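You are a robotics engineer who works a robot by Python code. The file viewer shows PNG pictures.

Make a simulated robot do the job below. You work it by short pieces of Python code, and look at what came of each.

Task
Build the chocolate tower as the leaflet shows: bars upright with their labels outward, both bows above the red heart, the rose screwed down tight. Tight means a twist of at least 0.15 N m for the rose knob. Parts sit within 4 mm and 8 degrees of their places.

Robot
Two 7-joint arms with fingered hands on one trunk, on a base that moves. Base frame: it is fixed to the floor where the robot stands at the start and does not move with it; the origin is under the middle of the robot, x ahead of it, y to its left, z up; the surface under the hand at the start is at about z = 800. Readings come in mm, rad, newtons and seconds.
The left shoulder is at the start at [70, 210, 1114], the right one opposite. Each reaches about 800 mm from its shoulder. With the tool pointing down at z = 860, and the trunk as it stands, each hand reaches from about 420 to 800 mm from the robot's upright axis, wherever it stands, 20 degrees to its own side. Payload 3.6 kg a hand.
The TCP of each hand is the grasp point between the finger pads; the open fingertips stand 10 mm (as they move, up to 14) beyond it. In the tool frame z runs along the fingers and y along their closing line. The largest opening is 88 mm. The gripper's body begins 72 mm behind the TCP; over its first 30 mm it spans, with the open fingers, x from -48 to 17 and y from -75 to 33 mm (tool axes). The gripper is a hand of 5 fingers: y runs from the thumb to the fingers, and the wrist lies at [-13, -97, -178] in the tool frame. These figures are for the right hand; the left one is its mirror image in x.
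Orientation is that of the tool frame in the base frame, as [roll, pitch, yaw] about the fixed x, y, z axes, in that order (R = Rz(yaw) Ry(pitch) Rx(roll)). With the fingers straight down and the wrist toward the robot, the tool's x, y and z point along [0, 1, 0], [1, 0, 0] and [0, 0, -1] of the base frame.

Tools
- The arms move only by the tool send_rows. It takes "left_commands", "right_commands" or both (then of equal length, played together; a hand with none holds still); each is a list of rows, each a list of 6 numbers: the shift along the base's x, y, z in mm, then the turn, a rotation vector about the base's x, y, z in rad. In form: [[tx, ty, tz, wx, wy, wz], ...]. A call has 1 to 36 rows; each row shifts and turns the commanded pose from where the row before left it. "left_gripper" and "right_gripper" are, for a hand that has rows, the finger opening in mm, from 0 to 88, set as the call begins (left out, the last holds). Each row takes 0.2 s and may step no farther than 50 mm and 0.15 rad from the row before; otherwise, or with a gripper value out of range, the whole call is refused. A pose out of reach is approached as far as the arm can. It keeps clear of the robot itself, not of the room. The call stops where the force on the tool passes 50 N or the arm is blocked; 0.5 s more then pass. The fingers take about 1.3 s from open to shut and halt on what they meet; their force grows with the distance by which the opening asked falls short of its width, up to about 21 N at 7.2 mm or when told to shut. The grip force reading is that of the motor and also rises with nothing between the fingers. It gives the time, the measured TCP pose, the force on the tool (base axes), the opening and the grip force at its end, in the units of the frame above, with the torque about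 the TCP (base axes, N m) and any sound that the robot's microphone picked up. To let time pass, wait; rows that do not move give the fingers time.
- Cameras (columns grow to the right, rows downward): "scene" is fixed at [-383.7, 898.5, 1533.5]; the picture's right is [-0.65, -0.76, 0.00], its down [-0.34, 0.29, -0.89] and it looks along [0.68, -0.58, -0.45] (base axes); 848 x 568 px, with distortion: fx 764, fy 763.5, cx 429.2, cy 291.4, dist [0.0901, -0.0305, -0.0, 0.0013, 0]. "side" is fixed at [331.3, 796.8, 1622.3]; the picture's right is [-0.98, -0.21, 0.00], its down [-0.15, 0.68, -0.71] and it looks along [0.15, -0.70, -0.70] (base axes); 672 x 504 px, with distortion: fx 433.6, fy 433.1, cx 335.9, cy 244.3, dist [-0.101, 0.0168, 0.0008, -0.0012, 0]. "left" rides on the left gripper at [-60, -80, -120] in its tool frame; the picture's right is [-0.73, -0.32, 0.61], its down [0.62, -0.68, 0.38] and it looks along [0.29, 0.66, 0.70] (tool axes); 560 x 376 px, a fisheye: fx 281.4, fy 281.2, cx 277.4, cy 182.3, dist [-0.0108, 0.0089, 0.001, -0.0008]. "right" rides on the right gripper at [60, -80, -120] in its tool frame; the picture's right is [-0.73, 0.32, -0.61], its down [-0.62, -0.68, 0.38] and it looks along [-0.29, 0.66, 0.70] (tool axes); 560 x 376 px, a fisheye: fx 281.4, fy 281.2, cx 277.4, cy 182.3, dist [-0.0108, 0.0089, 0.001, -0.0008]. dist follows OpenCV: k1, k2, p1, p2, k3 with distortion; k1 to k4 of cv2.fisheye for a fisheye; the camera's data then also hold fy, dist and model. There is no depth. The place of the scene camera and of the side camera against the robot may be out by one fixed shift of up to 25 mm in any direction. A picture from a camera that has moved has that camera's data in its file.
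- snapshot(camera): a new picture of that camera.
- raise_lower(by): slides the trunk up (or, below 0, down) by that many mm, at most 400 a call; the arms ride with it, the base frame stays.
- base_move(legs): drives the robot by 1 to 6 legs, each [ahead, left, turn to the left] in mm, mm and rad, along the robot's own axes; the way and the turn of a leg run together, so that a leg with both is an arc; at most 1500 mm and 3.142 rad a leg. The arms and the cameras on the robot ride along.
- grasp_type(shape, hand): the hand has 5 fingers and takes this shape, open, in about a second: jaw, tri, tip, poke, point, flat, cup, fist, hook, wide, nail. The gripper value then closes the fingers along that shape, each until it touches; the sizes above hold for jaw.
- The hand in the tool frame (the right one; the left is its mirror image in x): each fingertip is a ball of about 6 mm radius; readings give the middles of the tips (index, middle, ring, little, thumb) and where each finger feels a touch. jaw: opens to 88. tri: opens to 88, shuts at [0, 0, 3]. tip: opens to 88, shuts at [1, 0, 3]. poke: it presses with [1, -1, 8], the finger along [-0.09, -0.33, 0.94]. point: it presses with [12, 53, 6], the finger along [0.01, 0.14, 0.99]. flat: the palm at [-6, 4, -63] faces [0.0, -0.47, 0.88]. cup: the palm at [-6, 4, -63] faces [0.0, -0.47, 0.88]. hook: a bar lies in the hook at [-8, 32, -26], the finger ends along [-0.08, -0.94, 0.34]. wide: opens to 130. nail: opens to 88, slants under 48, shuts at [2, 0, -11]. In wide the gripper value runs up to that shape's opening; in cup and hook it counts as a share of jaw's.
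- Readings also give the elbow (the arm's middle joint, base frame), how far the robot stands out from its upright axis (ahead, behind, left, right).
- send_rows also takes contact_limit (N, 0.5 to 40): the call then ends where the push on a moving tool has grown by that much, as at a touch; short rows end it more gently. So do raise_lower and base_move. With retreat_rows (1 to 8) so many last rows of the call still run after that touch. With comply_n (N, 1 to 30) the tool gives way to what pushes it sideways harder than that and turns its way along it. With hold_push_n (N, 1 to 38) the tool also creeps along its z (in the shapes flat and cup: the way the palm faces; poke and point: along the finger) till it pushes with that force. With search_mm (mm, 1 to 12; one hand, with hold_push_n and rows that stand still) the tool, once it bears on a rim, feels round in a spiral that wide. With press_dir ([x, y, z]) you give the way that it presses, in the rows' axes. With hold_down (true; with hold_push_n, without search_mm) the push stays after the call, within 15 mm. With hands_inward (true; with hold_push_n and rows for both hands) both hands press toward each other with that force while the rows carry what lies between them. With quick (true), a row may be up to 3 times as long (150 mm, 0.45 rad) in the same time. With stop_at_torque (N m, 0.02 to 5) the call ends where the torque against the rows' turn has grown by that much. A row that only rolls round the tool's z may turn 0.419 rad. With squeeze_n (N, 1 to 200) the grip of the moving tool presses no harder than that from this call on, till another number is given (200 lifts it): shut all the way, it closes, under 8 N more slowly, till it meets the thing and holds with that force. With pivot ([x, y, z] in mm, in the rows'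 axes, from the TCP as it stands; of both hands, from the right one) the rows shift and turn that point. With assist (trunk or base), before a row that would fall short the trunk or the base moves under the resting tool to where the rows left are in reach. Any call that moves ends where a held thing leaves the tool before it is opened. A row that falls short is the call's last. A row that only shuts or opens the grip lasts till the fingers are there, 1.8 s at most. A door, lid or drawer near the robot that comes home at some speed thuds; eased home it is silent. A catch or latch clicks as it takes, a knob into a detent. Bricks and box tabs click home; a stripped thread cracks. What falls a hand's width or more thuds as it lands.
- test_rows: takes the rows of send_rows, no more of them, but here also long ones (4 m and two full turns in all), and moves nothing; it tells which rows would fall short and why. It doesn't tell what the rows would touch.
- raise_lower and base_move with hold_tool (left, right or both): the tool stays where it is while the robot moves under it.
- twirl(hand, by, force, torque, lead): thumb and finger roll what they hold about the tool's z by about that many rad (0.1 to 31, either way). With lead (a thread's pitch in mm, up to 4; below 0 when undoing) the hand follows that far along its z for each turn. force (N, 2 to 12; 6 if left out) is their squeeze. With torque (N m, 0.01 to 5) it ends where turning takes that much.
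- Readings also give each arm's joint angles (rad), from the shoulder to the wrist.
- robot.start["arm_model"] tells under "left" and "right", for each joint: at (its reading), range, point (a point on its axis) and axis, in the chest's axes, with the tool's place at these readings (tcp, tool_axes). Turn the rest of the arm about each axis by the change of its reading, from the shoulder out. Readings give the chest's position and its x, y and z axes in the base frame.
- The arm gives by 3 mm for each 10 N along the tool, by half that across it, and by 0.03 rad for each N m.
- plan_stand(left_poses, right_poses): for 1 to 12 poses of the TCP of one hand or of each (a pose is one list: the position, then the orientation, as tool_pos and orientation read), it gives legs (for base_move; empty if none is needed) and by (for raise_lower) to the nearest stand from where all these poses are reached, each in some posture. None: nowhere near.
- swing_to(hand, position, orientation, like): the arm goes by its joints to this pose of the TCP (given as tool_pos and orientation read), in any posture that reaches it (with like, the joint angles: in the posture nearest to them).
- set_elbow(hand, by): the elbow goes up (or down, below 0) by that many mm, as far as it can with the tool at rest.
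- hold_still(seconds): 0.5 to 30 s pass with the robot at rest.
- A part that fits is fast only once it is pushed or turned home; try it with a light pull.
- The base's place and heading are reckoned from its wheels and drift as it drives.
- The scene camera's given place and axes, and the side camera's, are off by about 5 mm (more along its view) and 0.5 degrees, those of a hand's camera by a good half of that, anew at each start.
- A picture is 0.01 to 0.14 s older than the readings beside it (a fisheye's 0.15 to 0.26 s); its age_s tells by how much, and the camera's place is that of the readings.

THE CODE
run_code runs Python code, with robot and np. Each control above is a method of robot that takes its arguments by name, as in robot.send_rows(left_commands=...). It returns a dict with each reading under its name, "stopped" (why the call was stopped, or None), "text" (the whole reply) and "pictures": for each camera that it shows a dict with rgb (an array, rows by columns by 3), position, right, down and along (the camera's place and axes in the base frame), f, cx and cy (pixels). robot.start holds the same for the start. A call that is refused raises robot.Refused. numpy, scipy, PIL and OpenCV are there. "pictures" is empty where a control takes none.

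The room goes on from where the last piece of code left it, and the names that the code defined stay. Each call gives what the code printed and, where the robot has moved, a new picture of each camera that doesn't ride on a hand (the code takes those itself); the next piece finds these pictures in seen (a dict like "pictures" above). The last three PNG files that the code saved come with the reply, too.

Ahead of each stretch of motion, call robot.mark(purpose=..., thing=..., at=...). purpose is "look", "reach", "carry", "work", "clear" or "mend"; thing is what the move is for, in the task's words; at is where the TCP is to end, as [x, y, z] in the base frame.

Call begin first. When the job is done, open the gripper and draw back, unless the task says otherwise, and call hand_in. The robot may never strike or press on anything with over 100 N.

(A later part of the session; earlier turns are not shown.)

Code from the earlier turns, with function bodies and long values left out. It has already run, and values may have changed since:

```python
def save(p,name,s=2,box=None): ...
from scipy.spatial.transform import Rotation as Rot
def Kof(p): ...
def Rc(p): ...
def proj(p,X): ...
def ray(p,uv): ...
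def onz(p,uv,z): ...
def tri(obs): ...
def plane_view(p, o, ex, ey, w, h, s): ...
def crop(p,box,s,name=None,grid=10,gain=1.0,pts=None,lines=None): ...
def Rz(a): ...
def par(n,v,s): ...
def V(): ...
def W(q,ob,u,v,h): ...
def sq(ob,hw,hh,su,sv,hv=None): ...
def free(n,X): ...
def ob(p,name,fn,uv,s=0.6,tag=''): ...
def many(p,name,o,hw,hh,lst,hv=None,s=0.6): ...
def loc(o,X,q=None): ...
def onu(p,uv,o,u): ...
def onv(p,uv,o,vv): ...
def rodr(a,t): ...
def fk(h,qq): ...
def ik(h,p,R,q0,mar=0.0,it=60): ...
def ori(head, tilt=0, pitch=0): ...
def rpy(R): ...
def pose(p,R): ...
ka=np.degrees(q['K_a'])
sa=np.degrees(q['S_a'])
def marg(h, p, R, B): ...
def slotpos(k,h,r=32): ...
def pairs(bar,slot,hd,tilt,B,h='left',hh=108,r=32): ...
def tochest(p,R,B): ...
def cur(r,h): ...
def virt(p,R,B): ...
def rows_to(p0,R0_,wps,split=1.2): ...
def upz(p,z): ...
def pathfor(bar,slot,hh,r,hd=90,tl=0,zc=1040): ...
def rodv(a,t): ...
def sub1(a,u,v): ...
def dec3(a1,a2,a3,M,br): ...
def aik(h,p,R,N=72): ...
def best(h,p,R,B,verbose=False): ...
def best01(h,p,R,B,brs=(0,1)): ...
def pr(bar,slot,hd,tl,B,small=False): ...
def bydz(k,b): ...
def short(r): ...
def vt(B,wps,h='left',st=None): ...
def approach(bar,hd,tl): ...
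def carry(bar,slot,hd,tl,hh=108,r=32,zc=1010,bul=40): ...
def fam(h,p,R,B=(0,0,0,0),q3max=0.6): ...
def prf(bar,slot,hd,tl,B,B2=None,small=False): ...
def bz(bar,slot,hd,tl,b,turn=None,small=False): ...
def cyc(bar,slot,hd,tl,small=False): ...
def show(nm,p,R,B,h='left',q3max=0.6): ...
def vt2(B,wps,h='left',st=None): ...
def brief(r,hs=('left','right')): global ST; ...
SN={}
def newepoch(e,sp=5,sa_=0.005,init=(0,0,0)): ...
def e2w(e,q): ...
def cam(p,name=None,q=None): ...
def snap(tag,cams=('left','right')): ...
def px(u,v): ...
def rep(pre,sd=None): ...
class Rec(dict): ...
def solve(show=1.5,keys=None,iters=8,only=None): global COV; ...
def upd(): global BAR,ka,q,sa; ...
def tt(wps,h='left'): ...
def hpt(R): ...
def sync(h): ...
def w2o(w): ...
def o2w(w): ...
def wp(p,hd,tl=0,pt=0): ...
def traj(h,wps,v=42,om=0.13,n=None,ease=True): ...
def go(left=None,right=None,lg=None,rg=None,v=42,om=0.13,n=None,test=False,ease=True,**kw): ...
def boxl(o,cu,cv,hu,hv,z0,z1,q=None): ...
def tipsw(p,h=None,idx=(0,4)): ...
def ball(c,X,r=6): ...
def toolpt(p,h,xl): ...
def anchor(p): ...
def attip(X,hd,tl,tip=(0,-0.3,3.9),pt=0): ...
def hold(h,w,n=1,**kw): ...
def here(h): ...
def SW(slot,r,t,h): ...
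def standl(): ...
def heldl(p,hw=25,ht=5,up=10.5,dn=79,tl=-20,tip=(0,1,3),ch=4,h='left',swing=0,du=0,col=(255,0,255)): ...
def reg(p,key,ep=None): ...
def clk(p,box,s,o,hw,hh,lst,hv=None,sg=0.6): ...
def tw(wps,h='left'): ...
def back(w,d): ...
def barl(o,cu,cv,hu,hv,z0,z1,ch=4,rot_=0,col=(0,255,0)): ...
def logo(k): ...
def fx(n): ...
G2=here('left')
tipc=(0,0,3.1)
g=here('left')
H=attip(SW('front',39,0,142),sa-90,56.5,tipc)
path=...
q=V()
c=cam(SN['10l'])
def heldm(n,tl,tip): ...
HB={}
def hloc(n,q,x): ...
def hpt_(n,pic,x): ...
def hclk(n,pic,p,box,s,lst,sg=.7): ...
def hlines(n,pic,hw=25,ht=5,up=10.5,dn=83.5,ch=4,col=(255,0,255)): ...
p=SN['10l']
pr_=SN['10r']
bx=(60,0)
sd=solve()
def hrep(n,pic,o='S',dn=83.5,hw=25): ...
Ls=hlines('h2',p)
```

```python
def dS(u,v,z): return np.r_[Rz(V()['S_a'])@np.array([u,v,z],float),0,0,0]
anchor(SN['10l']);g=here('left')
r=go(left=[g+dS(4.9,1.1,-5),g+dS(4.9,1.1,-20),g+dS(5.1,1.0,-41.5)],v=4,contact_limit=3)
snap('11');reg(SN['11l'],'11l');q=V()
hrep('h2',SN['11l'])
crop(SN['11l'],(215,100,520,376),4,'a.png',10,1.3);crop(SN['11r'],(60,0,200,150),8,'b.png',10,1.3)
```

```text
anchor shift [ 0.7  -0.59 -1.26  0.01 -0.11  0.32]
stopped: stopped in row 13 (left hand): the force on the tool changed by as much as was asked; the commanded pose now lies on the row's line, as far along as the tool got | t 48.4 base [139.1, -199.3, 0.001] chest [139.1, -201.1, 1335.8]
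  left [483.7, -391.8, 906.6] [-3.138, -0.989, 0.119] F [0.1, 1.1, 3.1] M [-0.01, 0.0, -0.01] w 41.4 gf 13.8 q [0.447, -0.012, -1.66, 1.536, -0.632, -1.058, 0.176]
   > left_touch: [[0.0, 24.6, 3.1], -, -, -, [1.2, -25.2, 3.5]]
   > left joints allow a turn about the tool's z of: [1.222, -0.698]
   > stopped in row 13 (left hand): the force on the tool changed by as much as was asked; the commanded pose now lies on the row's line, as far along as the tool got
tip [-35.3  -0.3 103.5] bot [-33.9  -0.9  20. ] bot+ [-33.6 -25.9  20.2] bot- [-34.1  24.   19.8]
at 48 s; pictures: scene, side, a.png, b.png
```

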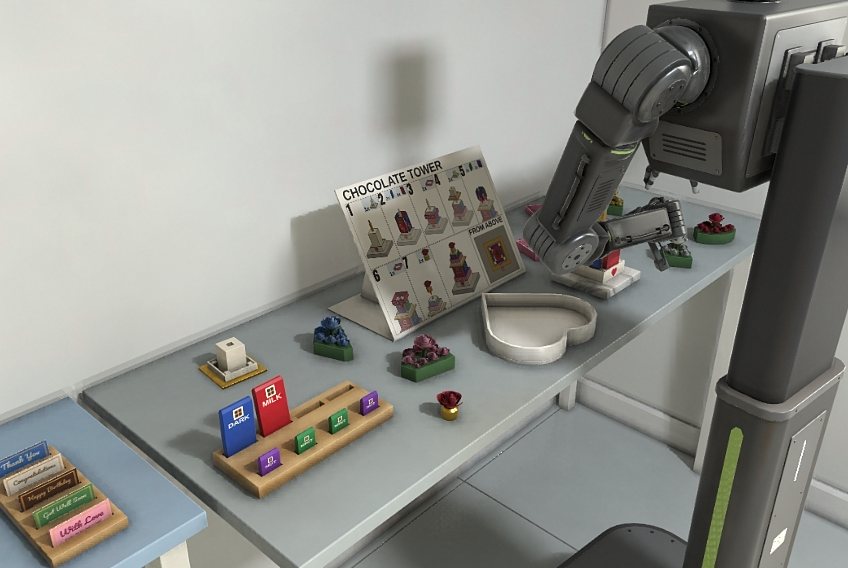

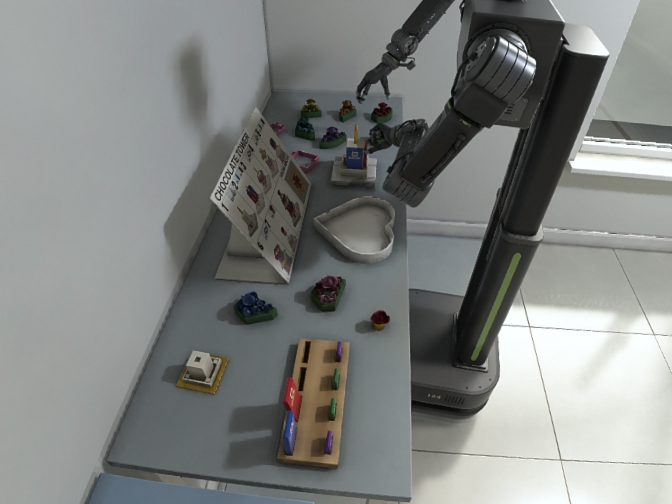

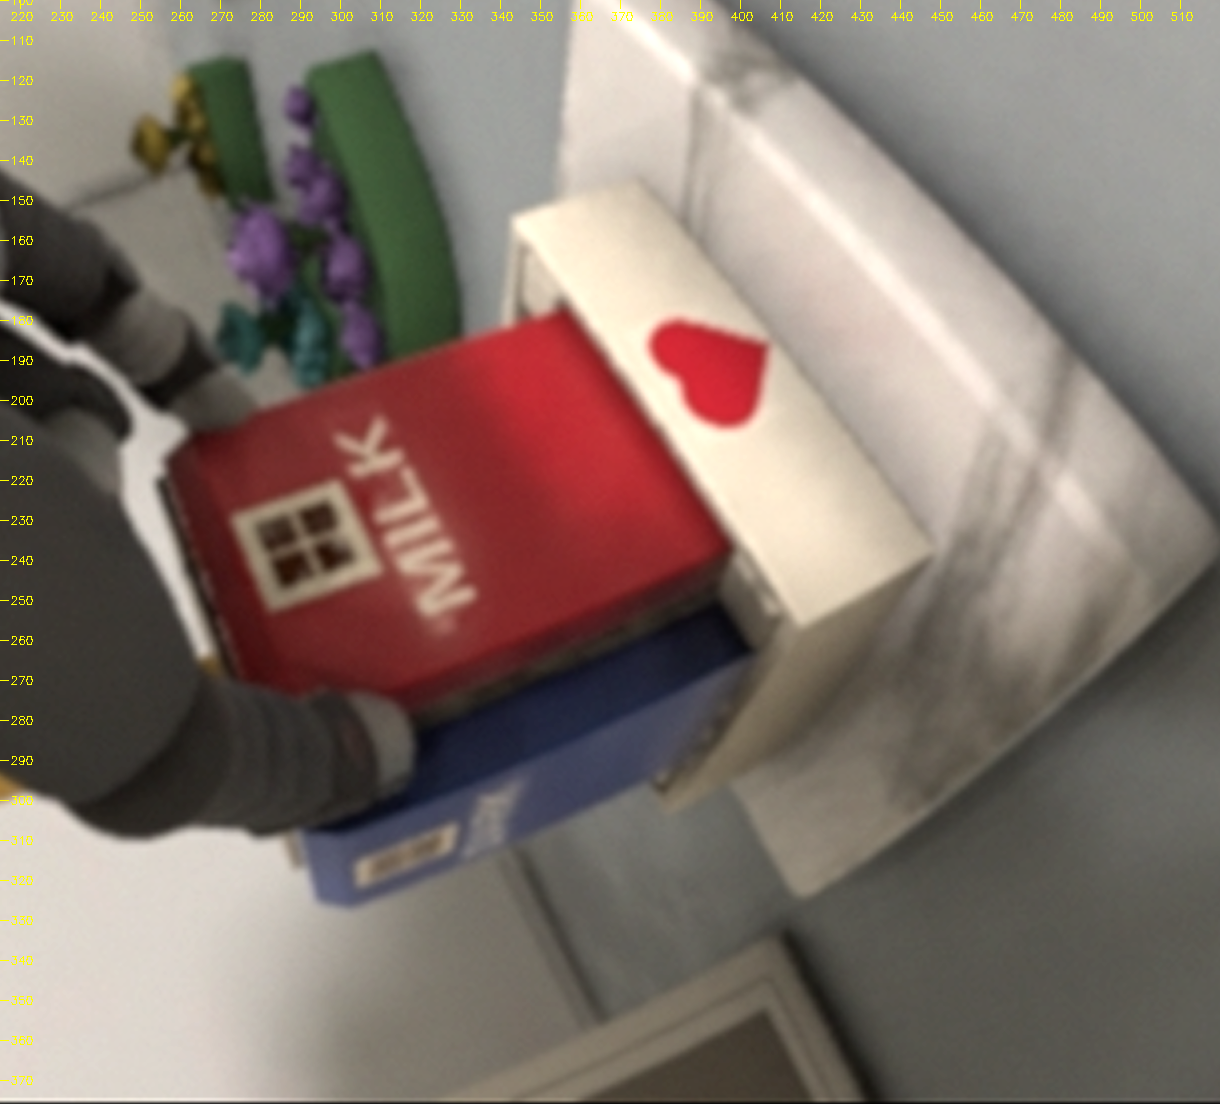

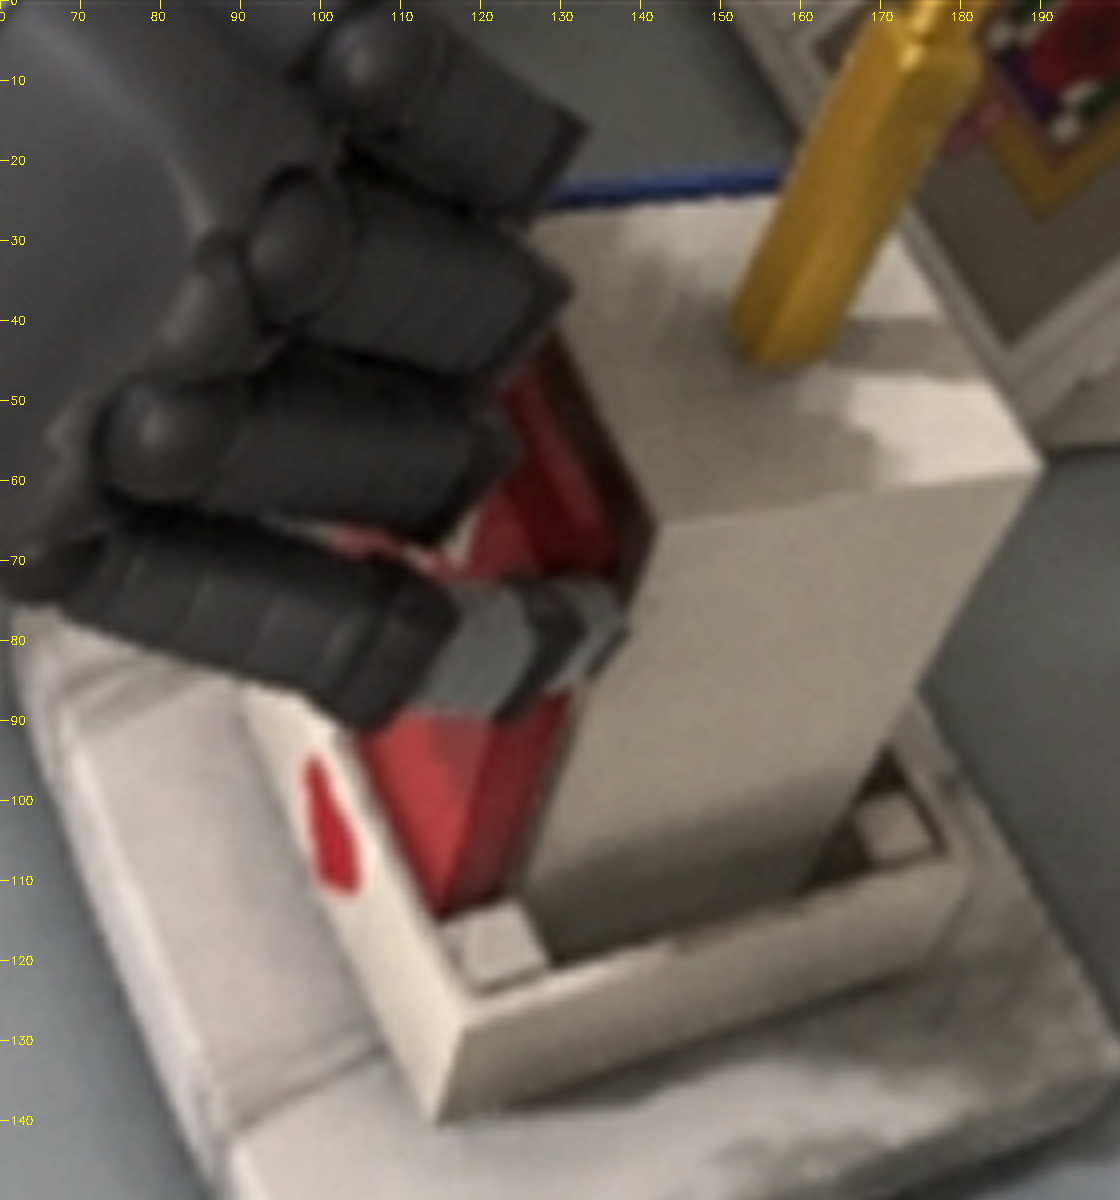

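```python
S11,D11=fx('scene'),fx('side')
crop(S11,(210,365,310,465),10,'a.png',10,1.1);crop(D11,(270,365,320,465),10,'b.png',10,1.3)
g=here('left')
for tp in (-8,-15):
    Gp=attip(W(q,'K',46,32,86.5),ka+90,tp+8); Hs=attip(SW('back',38,0,142),sa-90,tp)
    w=[back(g,30)+[0,0,8,0,0,0],wp((470,-260,985),-70,45),wp((540,30,1010),-10,15),wp((545,290,1000),55,0),Gp+[0,0,50,0,0,0],Gp,Gp+[0,0,30,0,0,0],Gp+[10,-20,100,0,0,0],wp((560,230,1005),50,tp),wp((575,0,1005),-20,tp),wp((570,-250,990),-72,tp),Hs,Hs-[0,0,42,0,0,0]]
    print(tp,tw(w))
```

```text
-8 left row 3, 4, 5, 9, 10, 11, 12, 13 (row 3: the arm would meet the robot's body; short by 44.0 mm and 0.157 ra
-15 left row 3, 4, 9, 10, 11, 12, 13 (row 3: the arm would meet the robot's body; short by 44.0 mm and 0.157 rad;
at 48 s; pictures: scene, side, a.png, b.png
```

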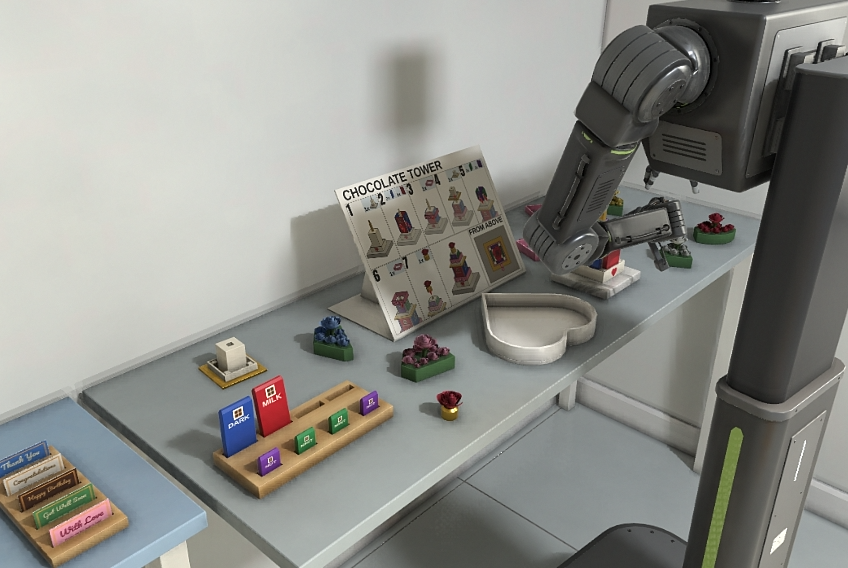

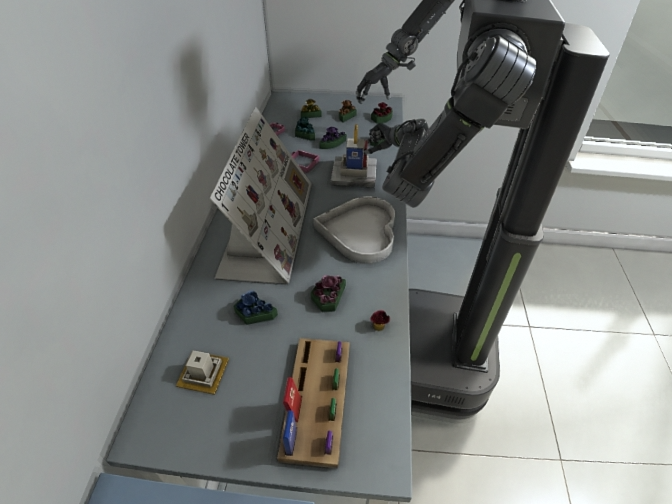

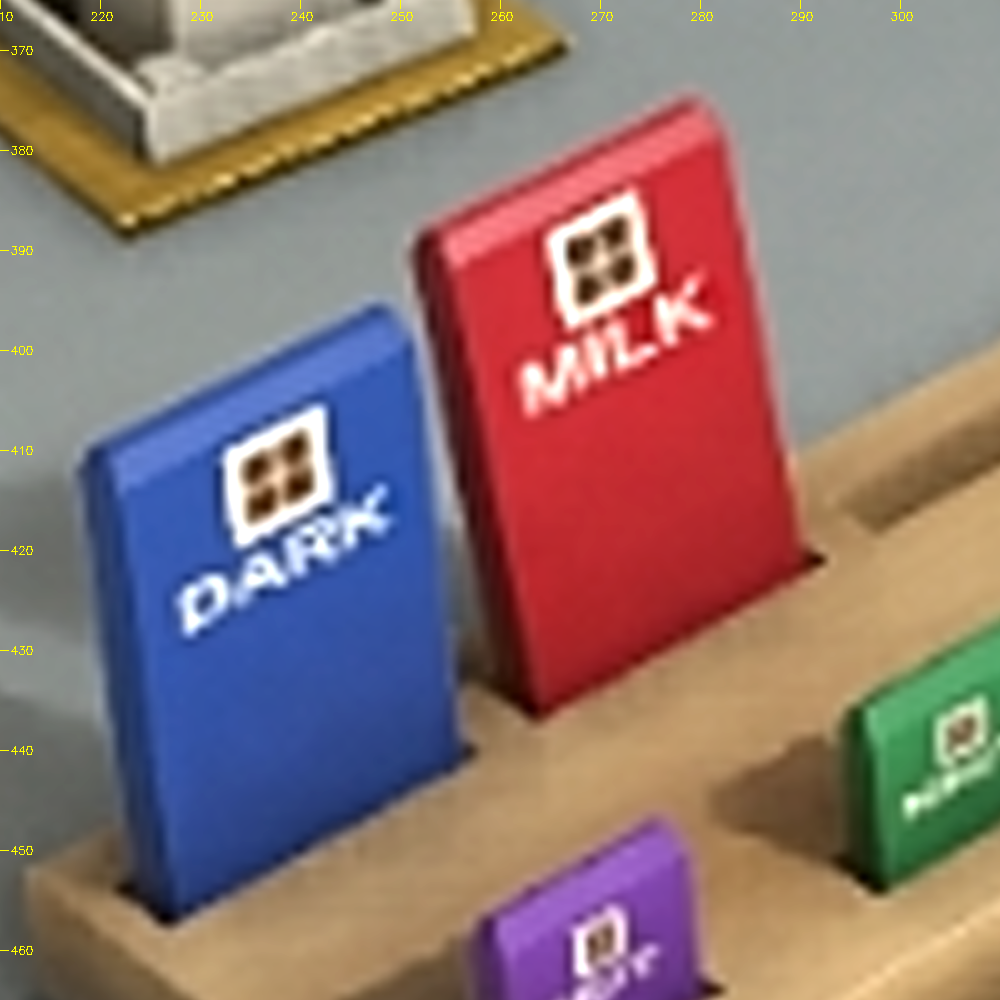

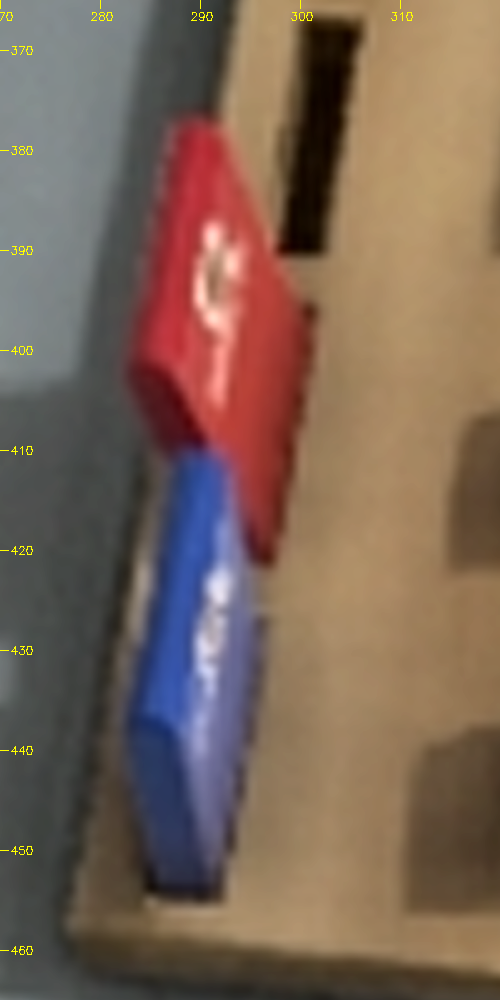

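```python
X,e=tri([(cam(S11),(270,390.9)),(cam(D11),(291.7,392.8))]);print(loc('K',X),e)
X,e=tri([(cam(S11),(237.7,412.5)),(cam(D11),(291.3,428.3))]);print('b1',loc('K',X),e)
tp=-10
Gp=attip(W(q,'K',45.5,33,86.5),ka+90,tp+7.5); Hs=attip(SW('back',38,0,142),sa-90,tp)
tail=[Gp+[0,0,50,0,0,0],Gp,Gp+[0,0,30,0,0,0],Gp+[10,-20,100,0,0,0],wp((560,230,1005),50,tp),wp((575,0,1005),-20,tp),wp((570,-250,990),-72,tp),Hs,Hs-[0,0,42,0,0,0]]
for mid in [[wp((480,-250,990),-80,25),wp((540,0,1010),-50,0),wp((560,280,1000),30,0)],
            [wp((480,-250,990),-83,45),wp((530,30,1000),-70,25),wp((560,280,1000),0,0)],
            [wp((500,-250,1000),-70,15),wp((570,0,1020),-20,0),wp((570,280,1000),45,0)],
            [wp((500,-250,990),-83,50),wp((540,100,1000),-80,40),wp((570,330,1000),-10,10)]]:
    print(tw([back(g,30)+[0,0,8,0,0,0]]+mid+tail))
```

```text
[39.11444149 32.75487521 84.77467526] [array([ 0.1, -0. ]), array([-0.,  0.])]
b1 [28.78300431 97.60196826 84.71383078] [array([-0.5,  0.3]), array([ 0.2, -0.5])]
every row is in reach
every row is in reach
every row is in reach
every row is in reach
at 48 s; pictures: scene, side
```

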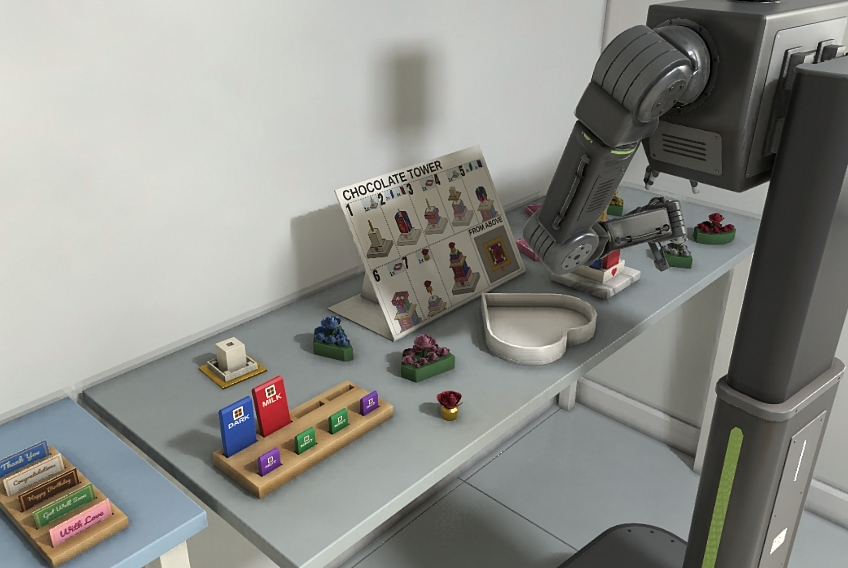

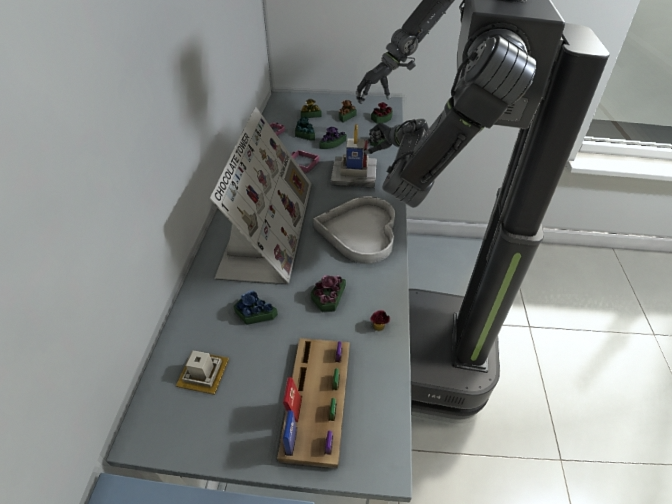

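```python
go(left=[g+dS(1.5,0,0.3)],n=1)
g=here('left')
robot.mark(purpose='clear',thing='red bar in the front slot',at=back(g,30)[:3].tolist())
hold('left',58)
Gp=attip(W(q,'K',45.3,32.3,86.5),ka+90,-2.6)
robot.mark(purpose='reach',thing='second red bar in the rack',at=Gp[:3].tolist())
r=go(left=[back(g,28)+[0,0,6,0,0,0],wp((490,-250,995),-70,20),wp((560,0,1015),-22,2),wp((555,280,1000),48,0),Gp+[5,0,48,0,0,0]],v=46,om=.14)
snap('12',('left',));reg(SN['12l'],'12l');q=V()
def leanbar(u0,v,lam,z0=20,col=(0,255,0),hu=5,hv=25,z1=97,zt=86.5):
    prof=[(hu,z0),(hu,z1-4),(0,z1),(-hu,z1-4),(-hu,z0),(hu,z0)];t=np.tan(np.radians(lam))
    f=lambda u,s,z: W(V(),'K',u0+u+(z-zt)*t,v+s,z-u*t)
    return [([f(u,s*hv,z) for u,z in prof],col) for s in(1,-1)]+[([f(u,s*hv,z) for s in(1,-1)],col) for u,z in prof[:5]]
c=cam(SN['12l'])
crop(c,(190,120,380,376),5,'a.png',10,1.3);crop(c,(190,120,380,376),5,'b.png',10,1.3,lines=[ball(c,X) for X in tipsw(SN['12l'])]+leanbar(45.3,32.5,7.4)+leanbar(34.9,96,0)+boxl('K',0,0,55,130,20,20)[:1])
```

```text
stopped: None | t 49.0 base [139.1, -199.3, 0.001] chest [139.1, -201.5, 1335.7]
  left [484.7, -391.4, 906.8] [-3.138, -0.989, 0.117] F [-0.9, 0.1, 2.1] M [-0.01, 0.0, -0.03] w 41.4 gf 14.0 q [0.45, -0.009, -1.658, 1.541, -0.628, -1.056, 0.173]
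   > left_touch: [[-0.8, 24.8, 2.6], -, -, -, [0.9, -25.1, 3.0]]
   > left joints allow a turn about the tool's z of: [1.222, -0.698]
  err left [-0.5  0.2 -0.1] [-0.    0.   -0.11] tips [[-0.6, 28.0, 3.6], [1.0, -28.6, 3.0]]
stopped: None | t 50.6 base [139.1, -199.3, 0.001] chest [139.3, -201.4, 1335.8]
  left [484.8, -391.2, 906.6] [-3.135, -0.989, 0.116] F [0.1, -0.3, 0.3] M [0.02, 0.05, -0.03] w 59.3 gf 0.0 q [0.45, -0.01, -1.658, 1.536, -0.628, -1.056, 0.175]
   > left_mean force: [-0.23, -0.01, 0.33]
   > right_mean force: [-0.03, 0.09, 0.1]
   > left joints allow a turn about the tool's z of: [1.222, -0.698]
  tips [[-0.1, 34.7, 3.3], [-0.6, -35.9, 2.9]]
stopped: None | t 57.5 base [139.1, -199.4, 0.001] chest [139.3, -198.2, 1338.3]
  left [497.8, 440.7, 940.1] [3.14, 0.045, -3.023] F [-0.4, -0.4, 0.9] M [0.01, -0.01, -0.03] w 59.3 gf 0.0 q [0.024, 1.356, -0.501, 1.457, 0.686, -1.213, 1.991]
   > left joints allow a turn about the tool's z of: [2.443, -0.349]
  err left [-0.6  2.9 -1.6] [0.09 0.03 0.1 ] tips [[-0.1, 34.7, 3.3], [-0.6, -35.9, 2.9]]
at 58 s; pictures: scene, side, a.png, b.png
```

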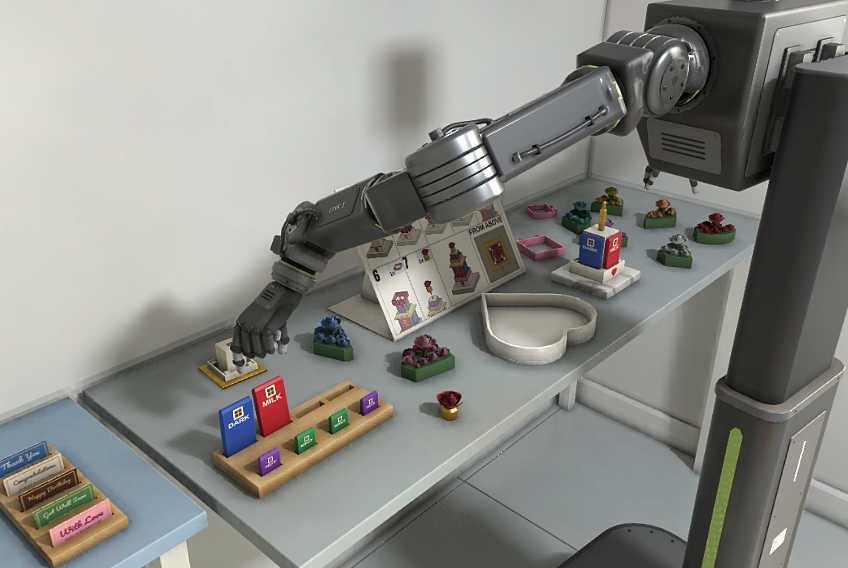

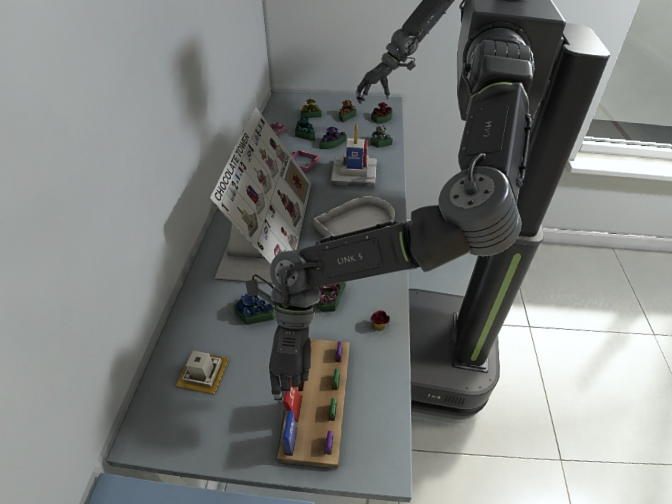

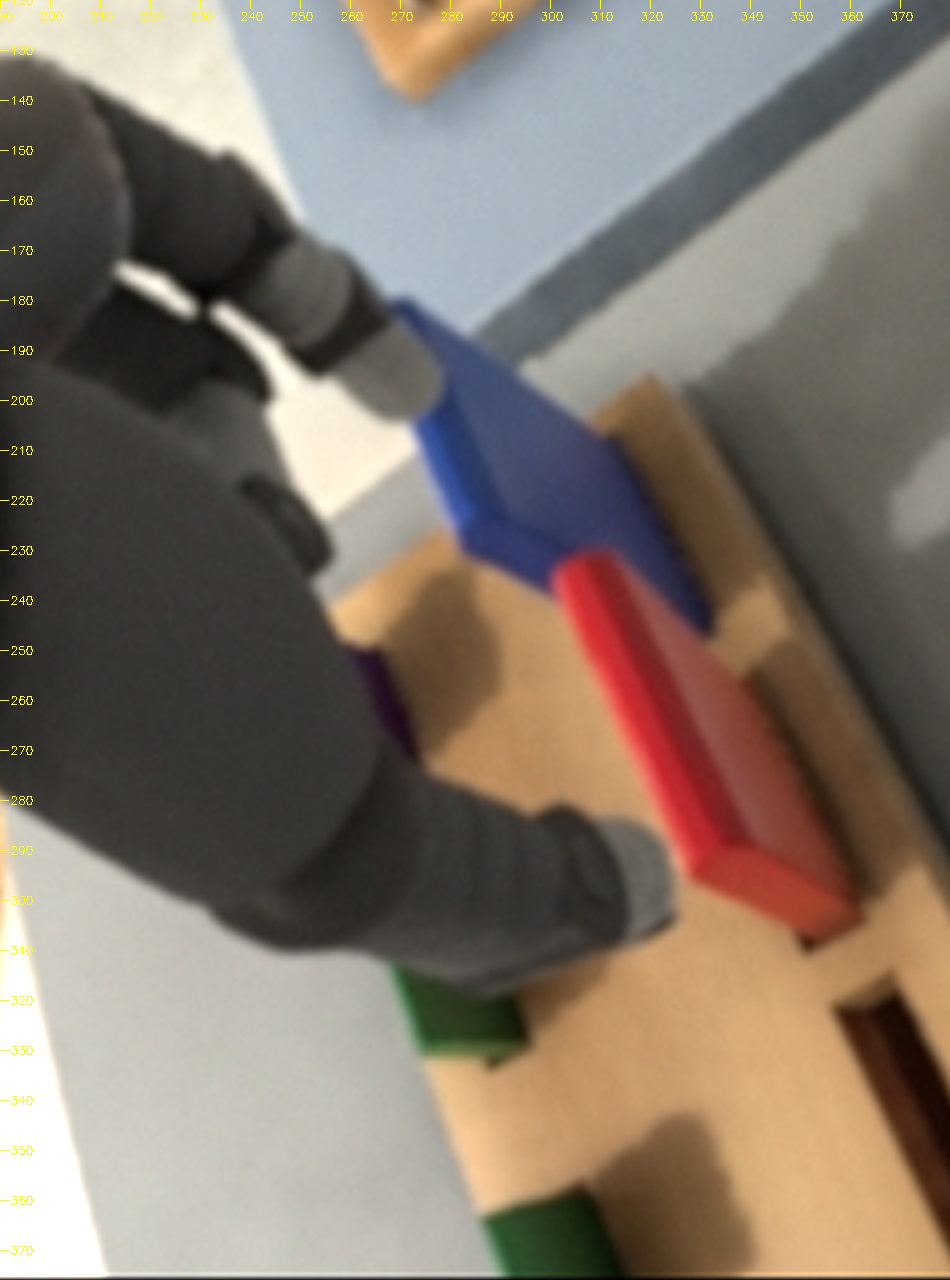

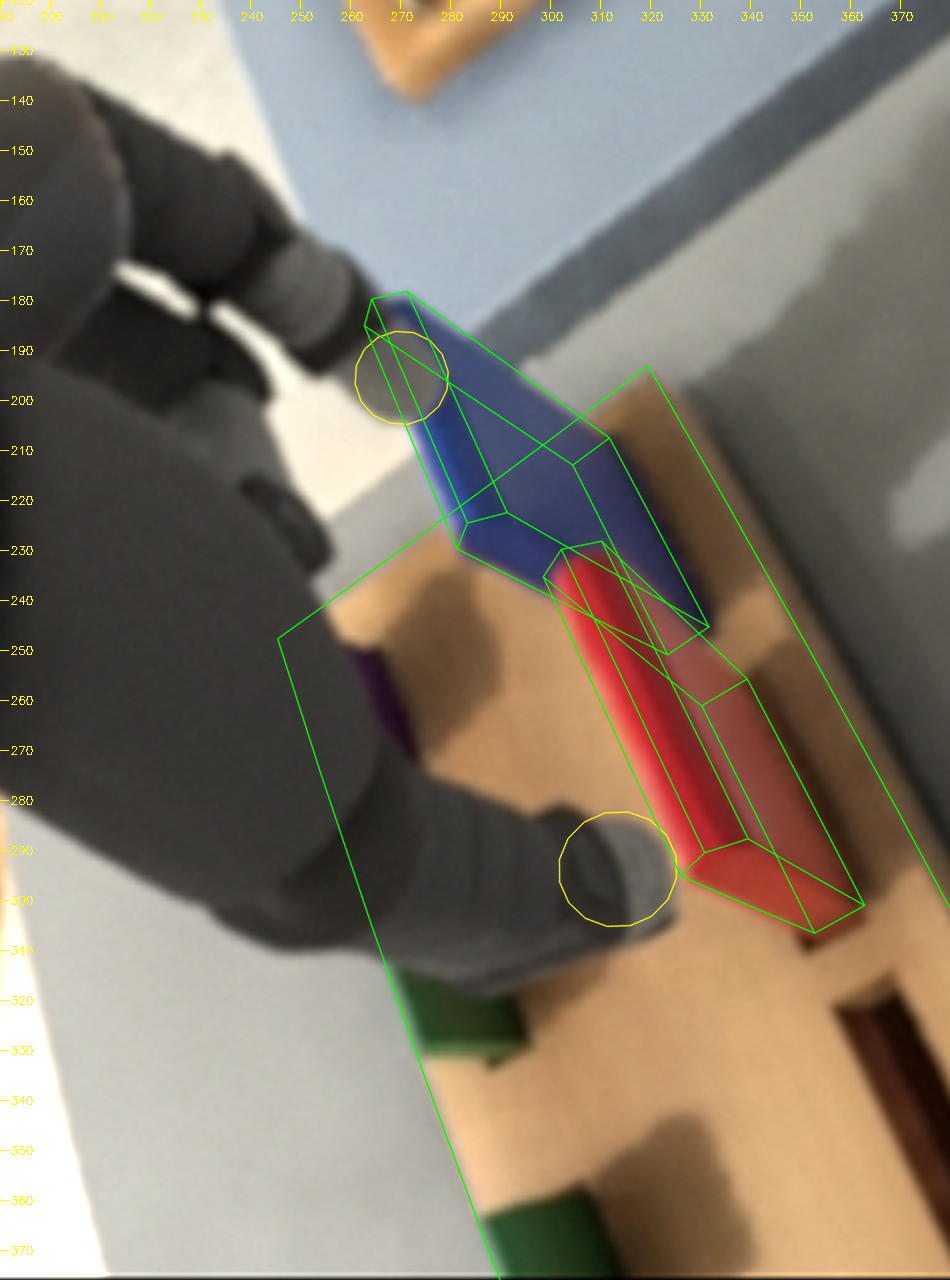

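```python
anchor(SN['12l'])
G=attip(W(q,'K',45.7,31.3,86.5),ka+90,-2.6,tip=(0,0,3.3))
r=go(left=[G+[2,0,22,0,0,0],G],lg=53.5,v=12,contact_limit=4)
if not r['stopped']:
    snap('13',('left',));reg(SN['13l'],'13l');q=V();c=cam(SN['13l'])
    crop(c,(220,150,380,350),5,'a.png',10,1.4,lines=[ball(c,X) for X in tipsw(SN['13l'])]+leanbar(45.7,31.8,7.4))
```

```text
anchor shift [-0.57  2.85 -1.57  0.1   0.02 -0.09]
stopped: None | t 59.9 base [139.1, -199.3, 0.001] chest [139.3, -198.2, 1338.3]
  left [495.4, 434.6, 893.8] [3.139, 0.045, -3.023] F [-0.6, 0.2, -0.1] M [0.0, -0.01, 0.02] w 54.0 gf 0.1 q [0.054, 1.225, -0.532, 1.351, 0.579, -1.171, 1.988]
   > left joints allow a turn about the tool's z of: [2.269, -1.222]
  err left [ 1.5 -2.   0.7] [0.14 0.04 0.1 ] tips [[0.4, 32.9, 2.8], [0.3, -34.8, 3.0]]
at 60 s; pictures: scene, side, a.png
```

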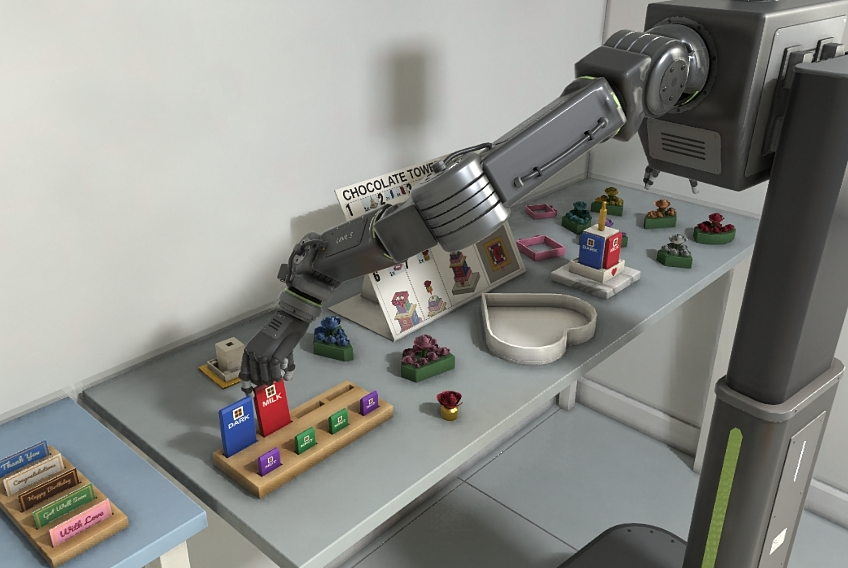

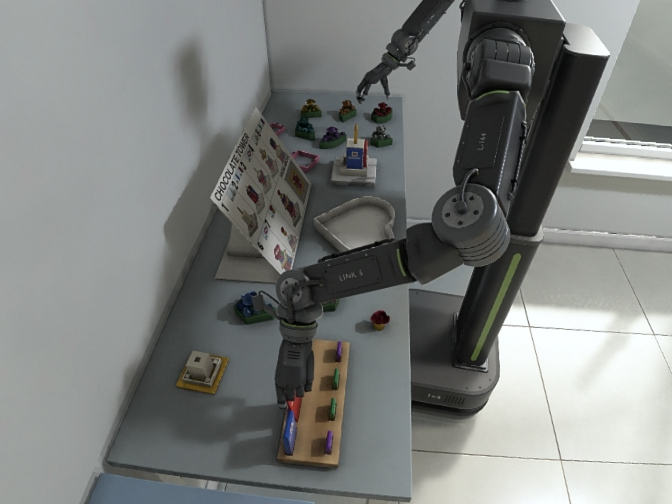

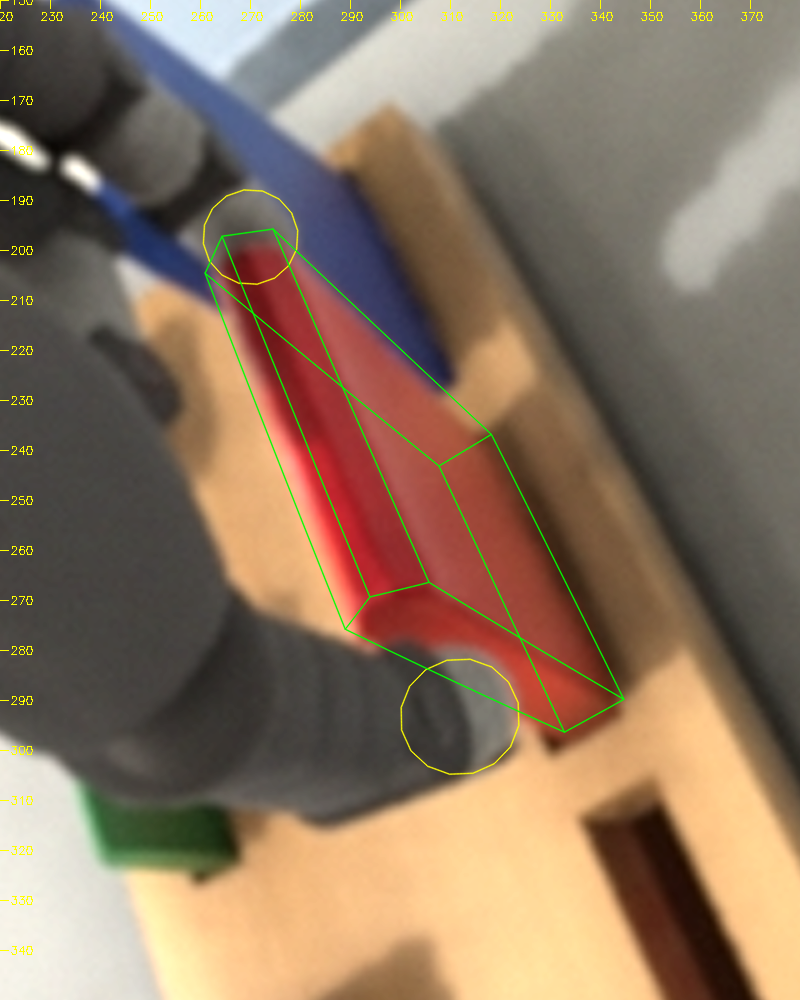

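```python
r=go(left=[here('left')+[0,0,-0.8,0,0,0]],n=5,lg=0,squeeze_n=14)
tc=[x for x in r['left_touch']];print(tc)
assert r['left_gripper_width']>38 and r['left_gripper_force']>10
g=here('left');tipc=(0,0.5,3.0)
H=attip(SW('back',38,0,142),sa-90,-10,tipc)
robot.mark(purpose='carry',thing='red bar to the back slot of the stand',at=SW('back',33,0,105).tolist())
path=[g+[3.5,0,28,0,0,0],g+[14,-22,90,-3,-4,0],wp((560,230,1005),50,-10),wp((575,0,1005),-20,-10),wp((572,-250,990),-72,-10),H]
r=go(left=path,v=42,om=.135)
snap('14');reg(SN['14l'],'14l');reg(SN['14r'],'14r');q=V()
c=cam(SN['14l']);heldm('h3',-10,tipc);Ls=hlines('h3',SN['14l'])
crop(c,(235,130,470,376),5,'a.png',10,1.2);crop(c,(235,130,470,376),5,'b.png',10,1.2,lines=standl()+Ls)
crop(cam(SN['14r']),(100,0,240,150),8,'c.png',10,1.3,lines=Ls+standl())
```

```text
stopped: None | t 61.6 base [139.1, -199.3, 0.001] chest [139.2, -198.4, 1338.3]
  left [493.5, 434.4, 893.0] [3.139, 0.045, -3.023] F [0.3, 1.0, 1.2] M [0.01, 0.03, 0.06] w 42.8 gf 13.7 q [0.052, 1.223, -0.532, 1.349, 0.578, -1.169, 1.99]
   > left_touch: [[0.8, 24.8, 3.6], -, -, -, [-0.1, -24.6, 2.1]]
   > left joints allow a turn about the tool's z of: [2.269, -1.222]
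  err left [-0.4 -2.2  0.7] [0.14 0.04 0.1 ] tips [[-0.3, 27.8, 3.1], [-0.4, -28.9, 1.8]]
[[0.8, 24.8, 3.6], None, None, None, [-0.1, -24.6, 2.1]]
stopped: None | t 69.0 base [139.1, -199.4, 0.001] chest [140.3, -202.2, 1335.8]
  left [558.4, -384.1, 949.8] [3.136, 0.176, 0.115] F [-0.3, -0.4, -1.5] M [0.0, -0.03, 0.0] w 42.4 gf 13.9 q [0.873, -0.033, -1.286, 1.203, 1.213, -1.0, -0.384]
   > left_touch: [[-0.3, 23.8, 3.9], -, -, -, [-0.1, -26.4, 1.4]]
   > left joints allow a turn about the tool's z of: [0.698, -1.745]
  err left [-0.9 -1.9  1.6] [-0.32  0.05 -0.06] tips [[0.0, 26.4, 3.2], [-0.1, -28.5, 3.4]]
at 69 s; pictures: scene, side, a.png, b.png, c.png
```

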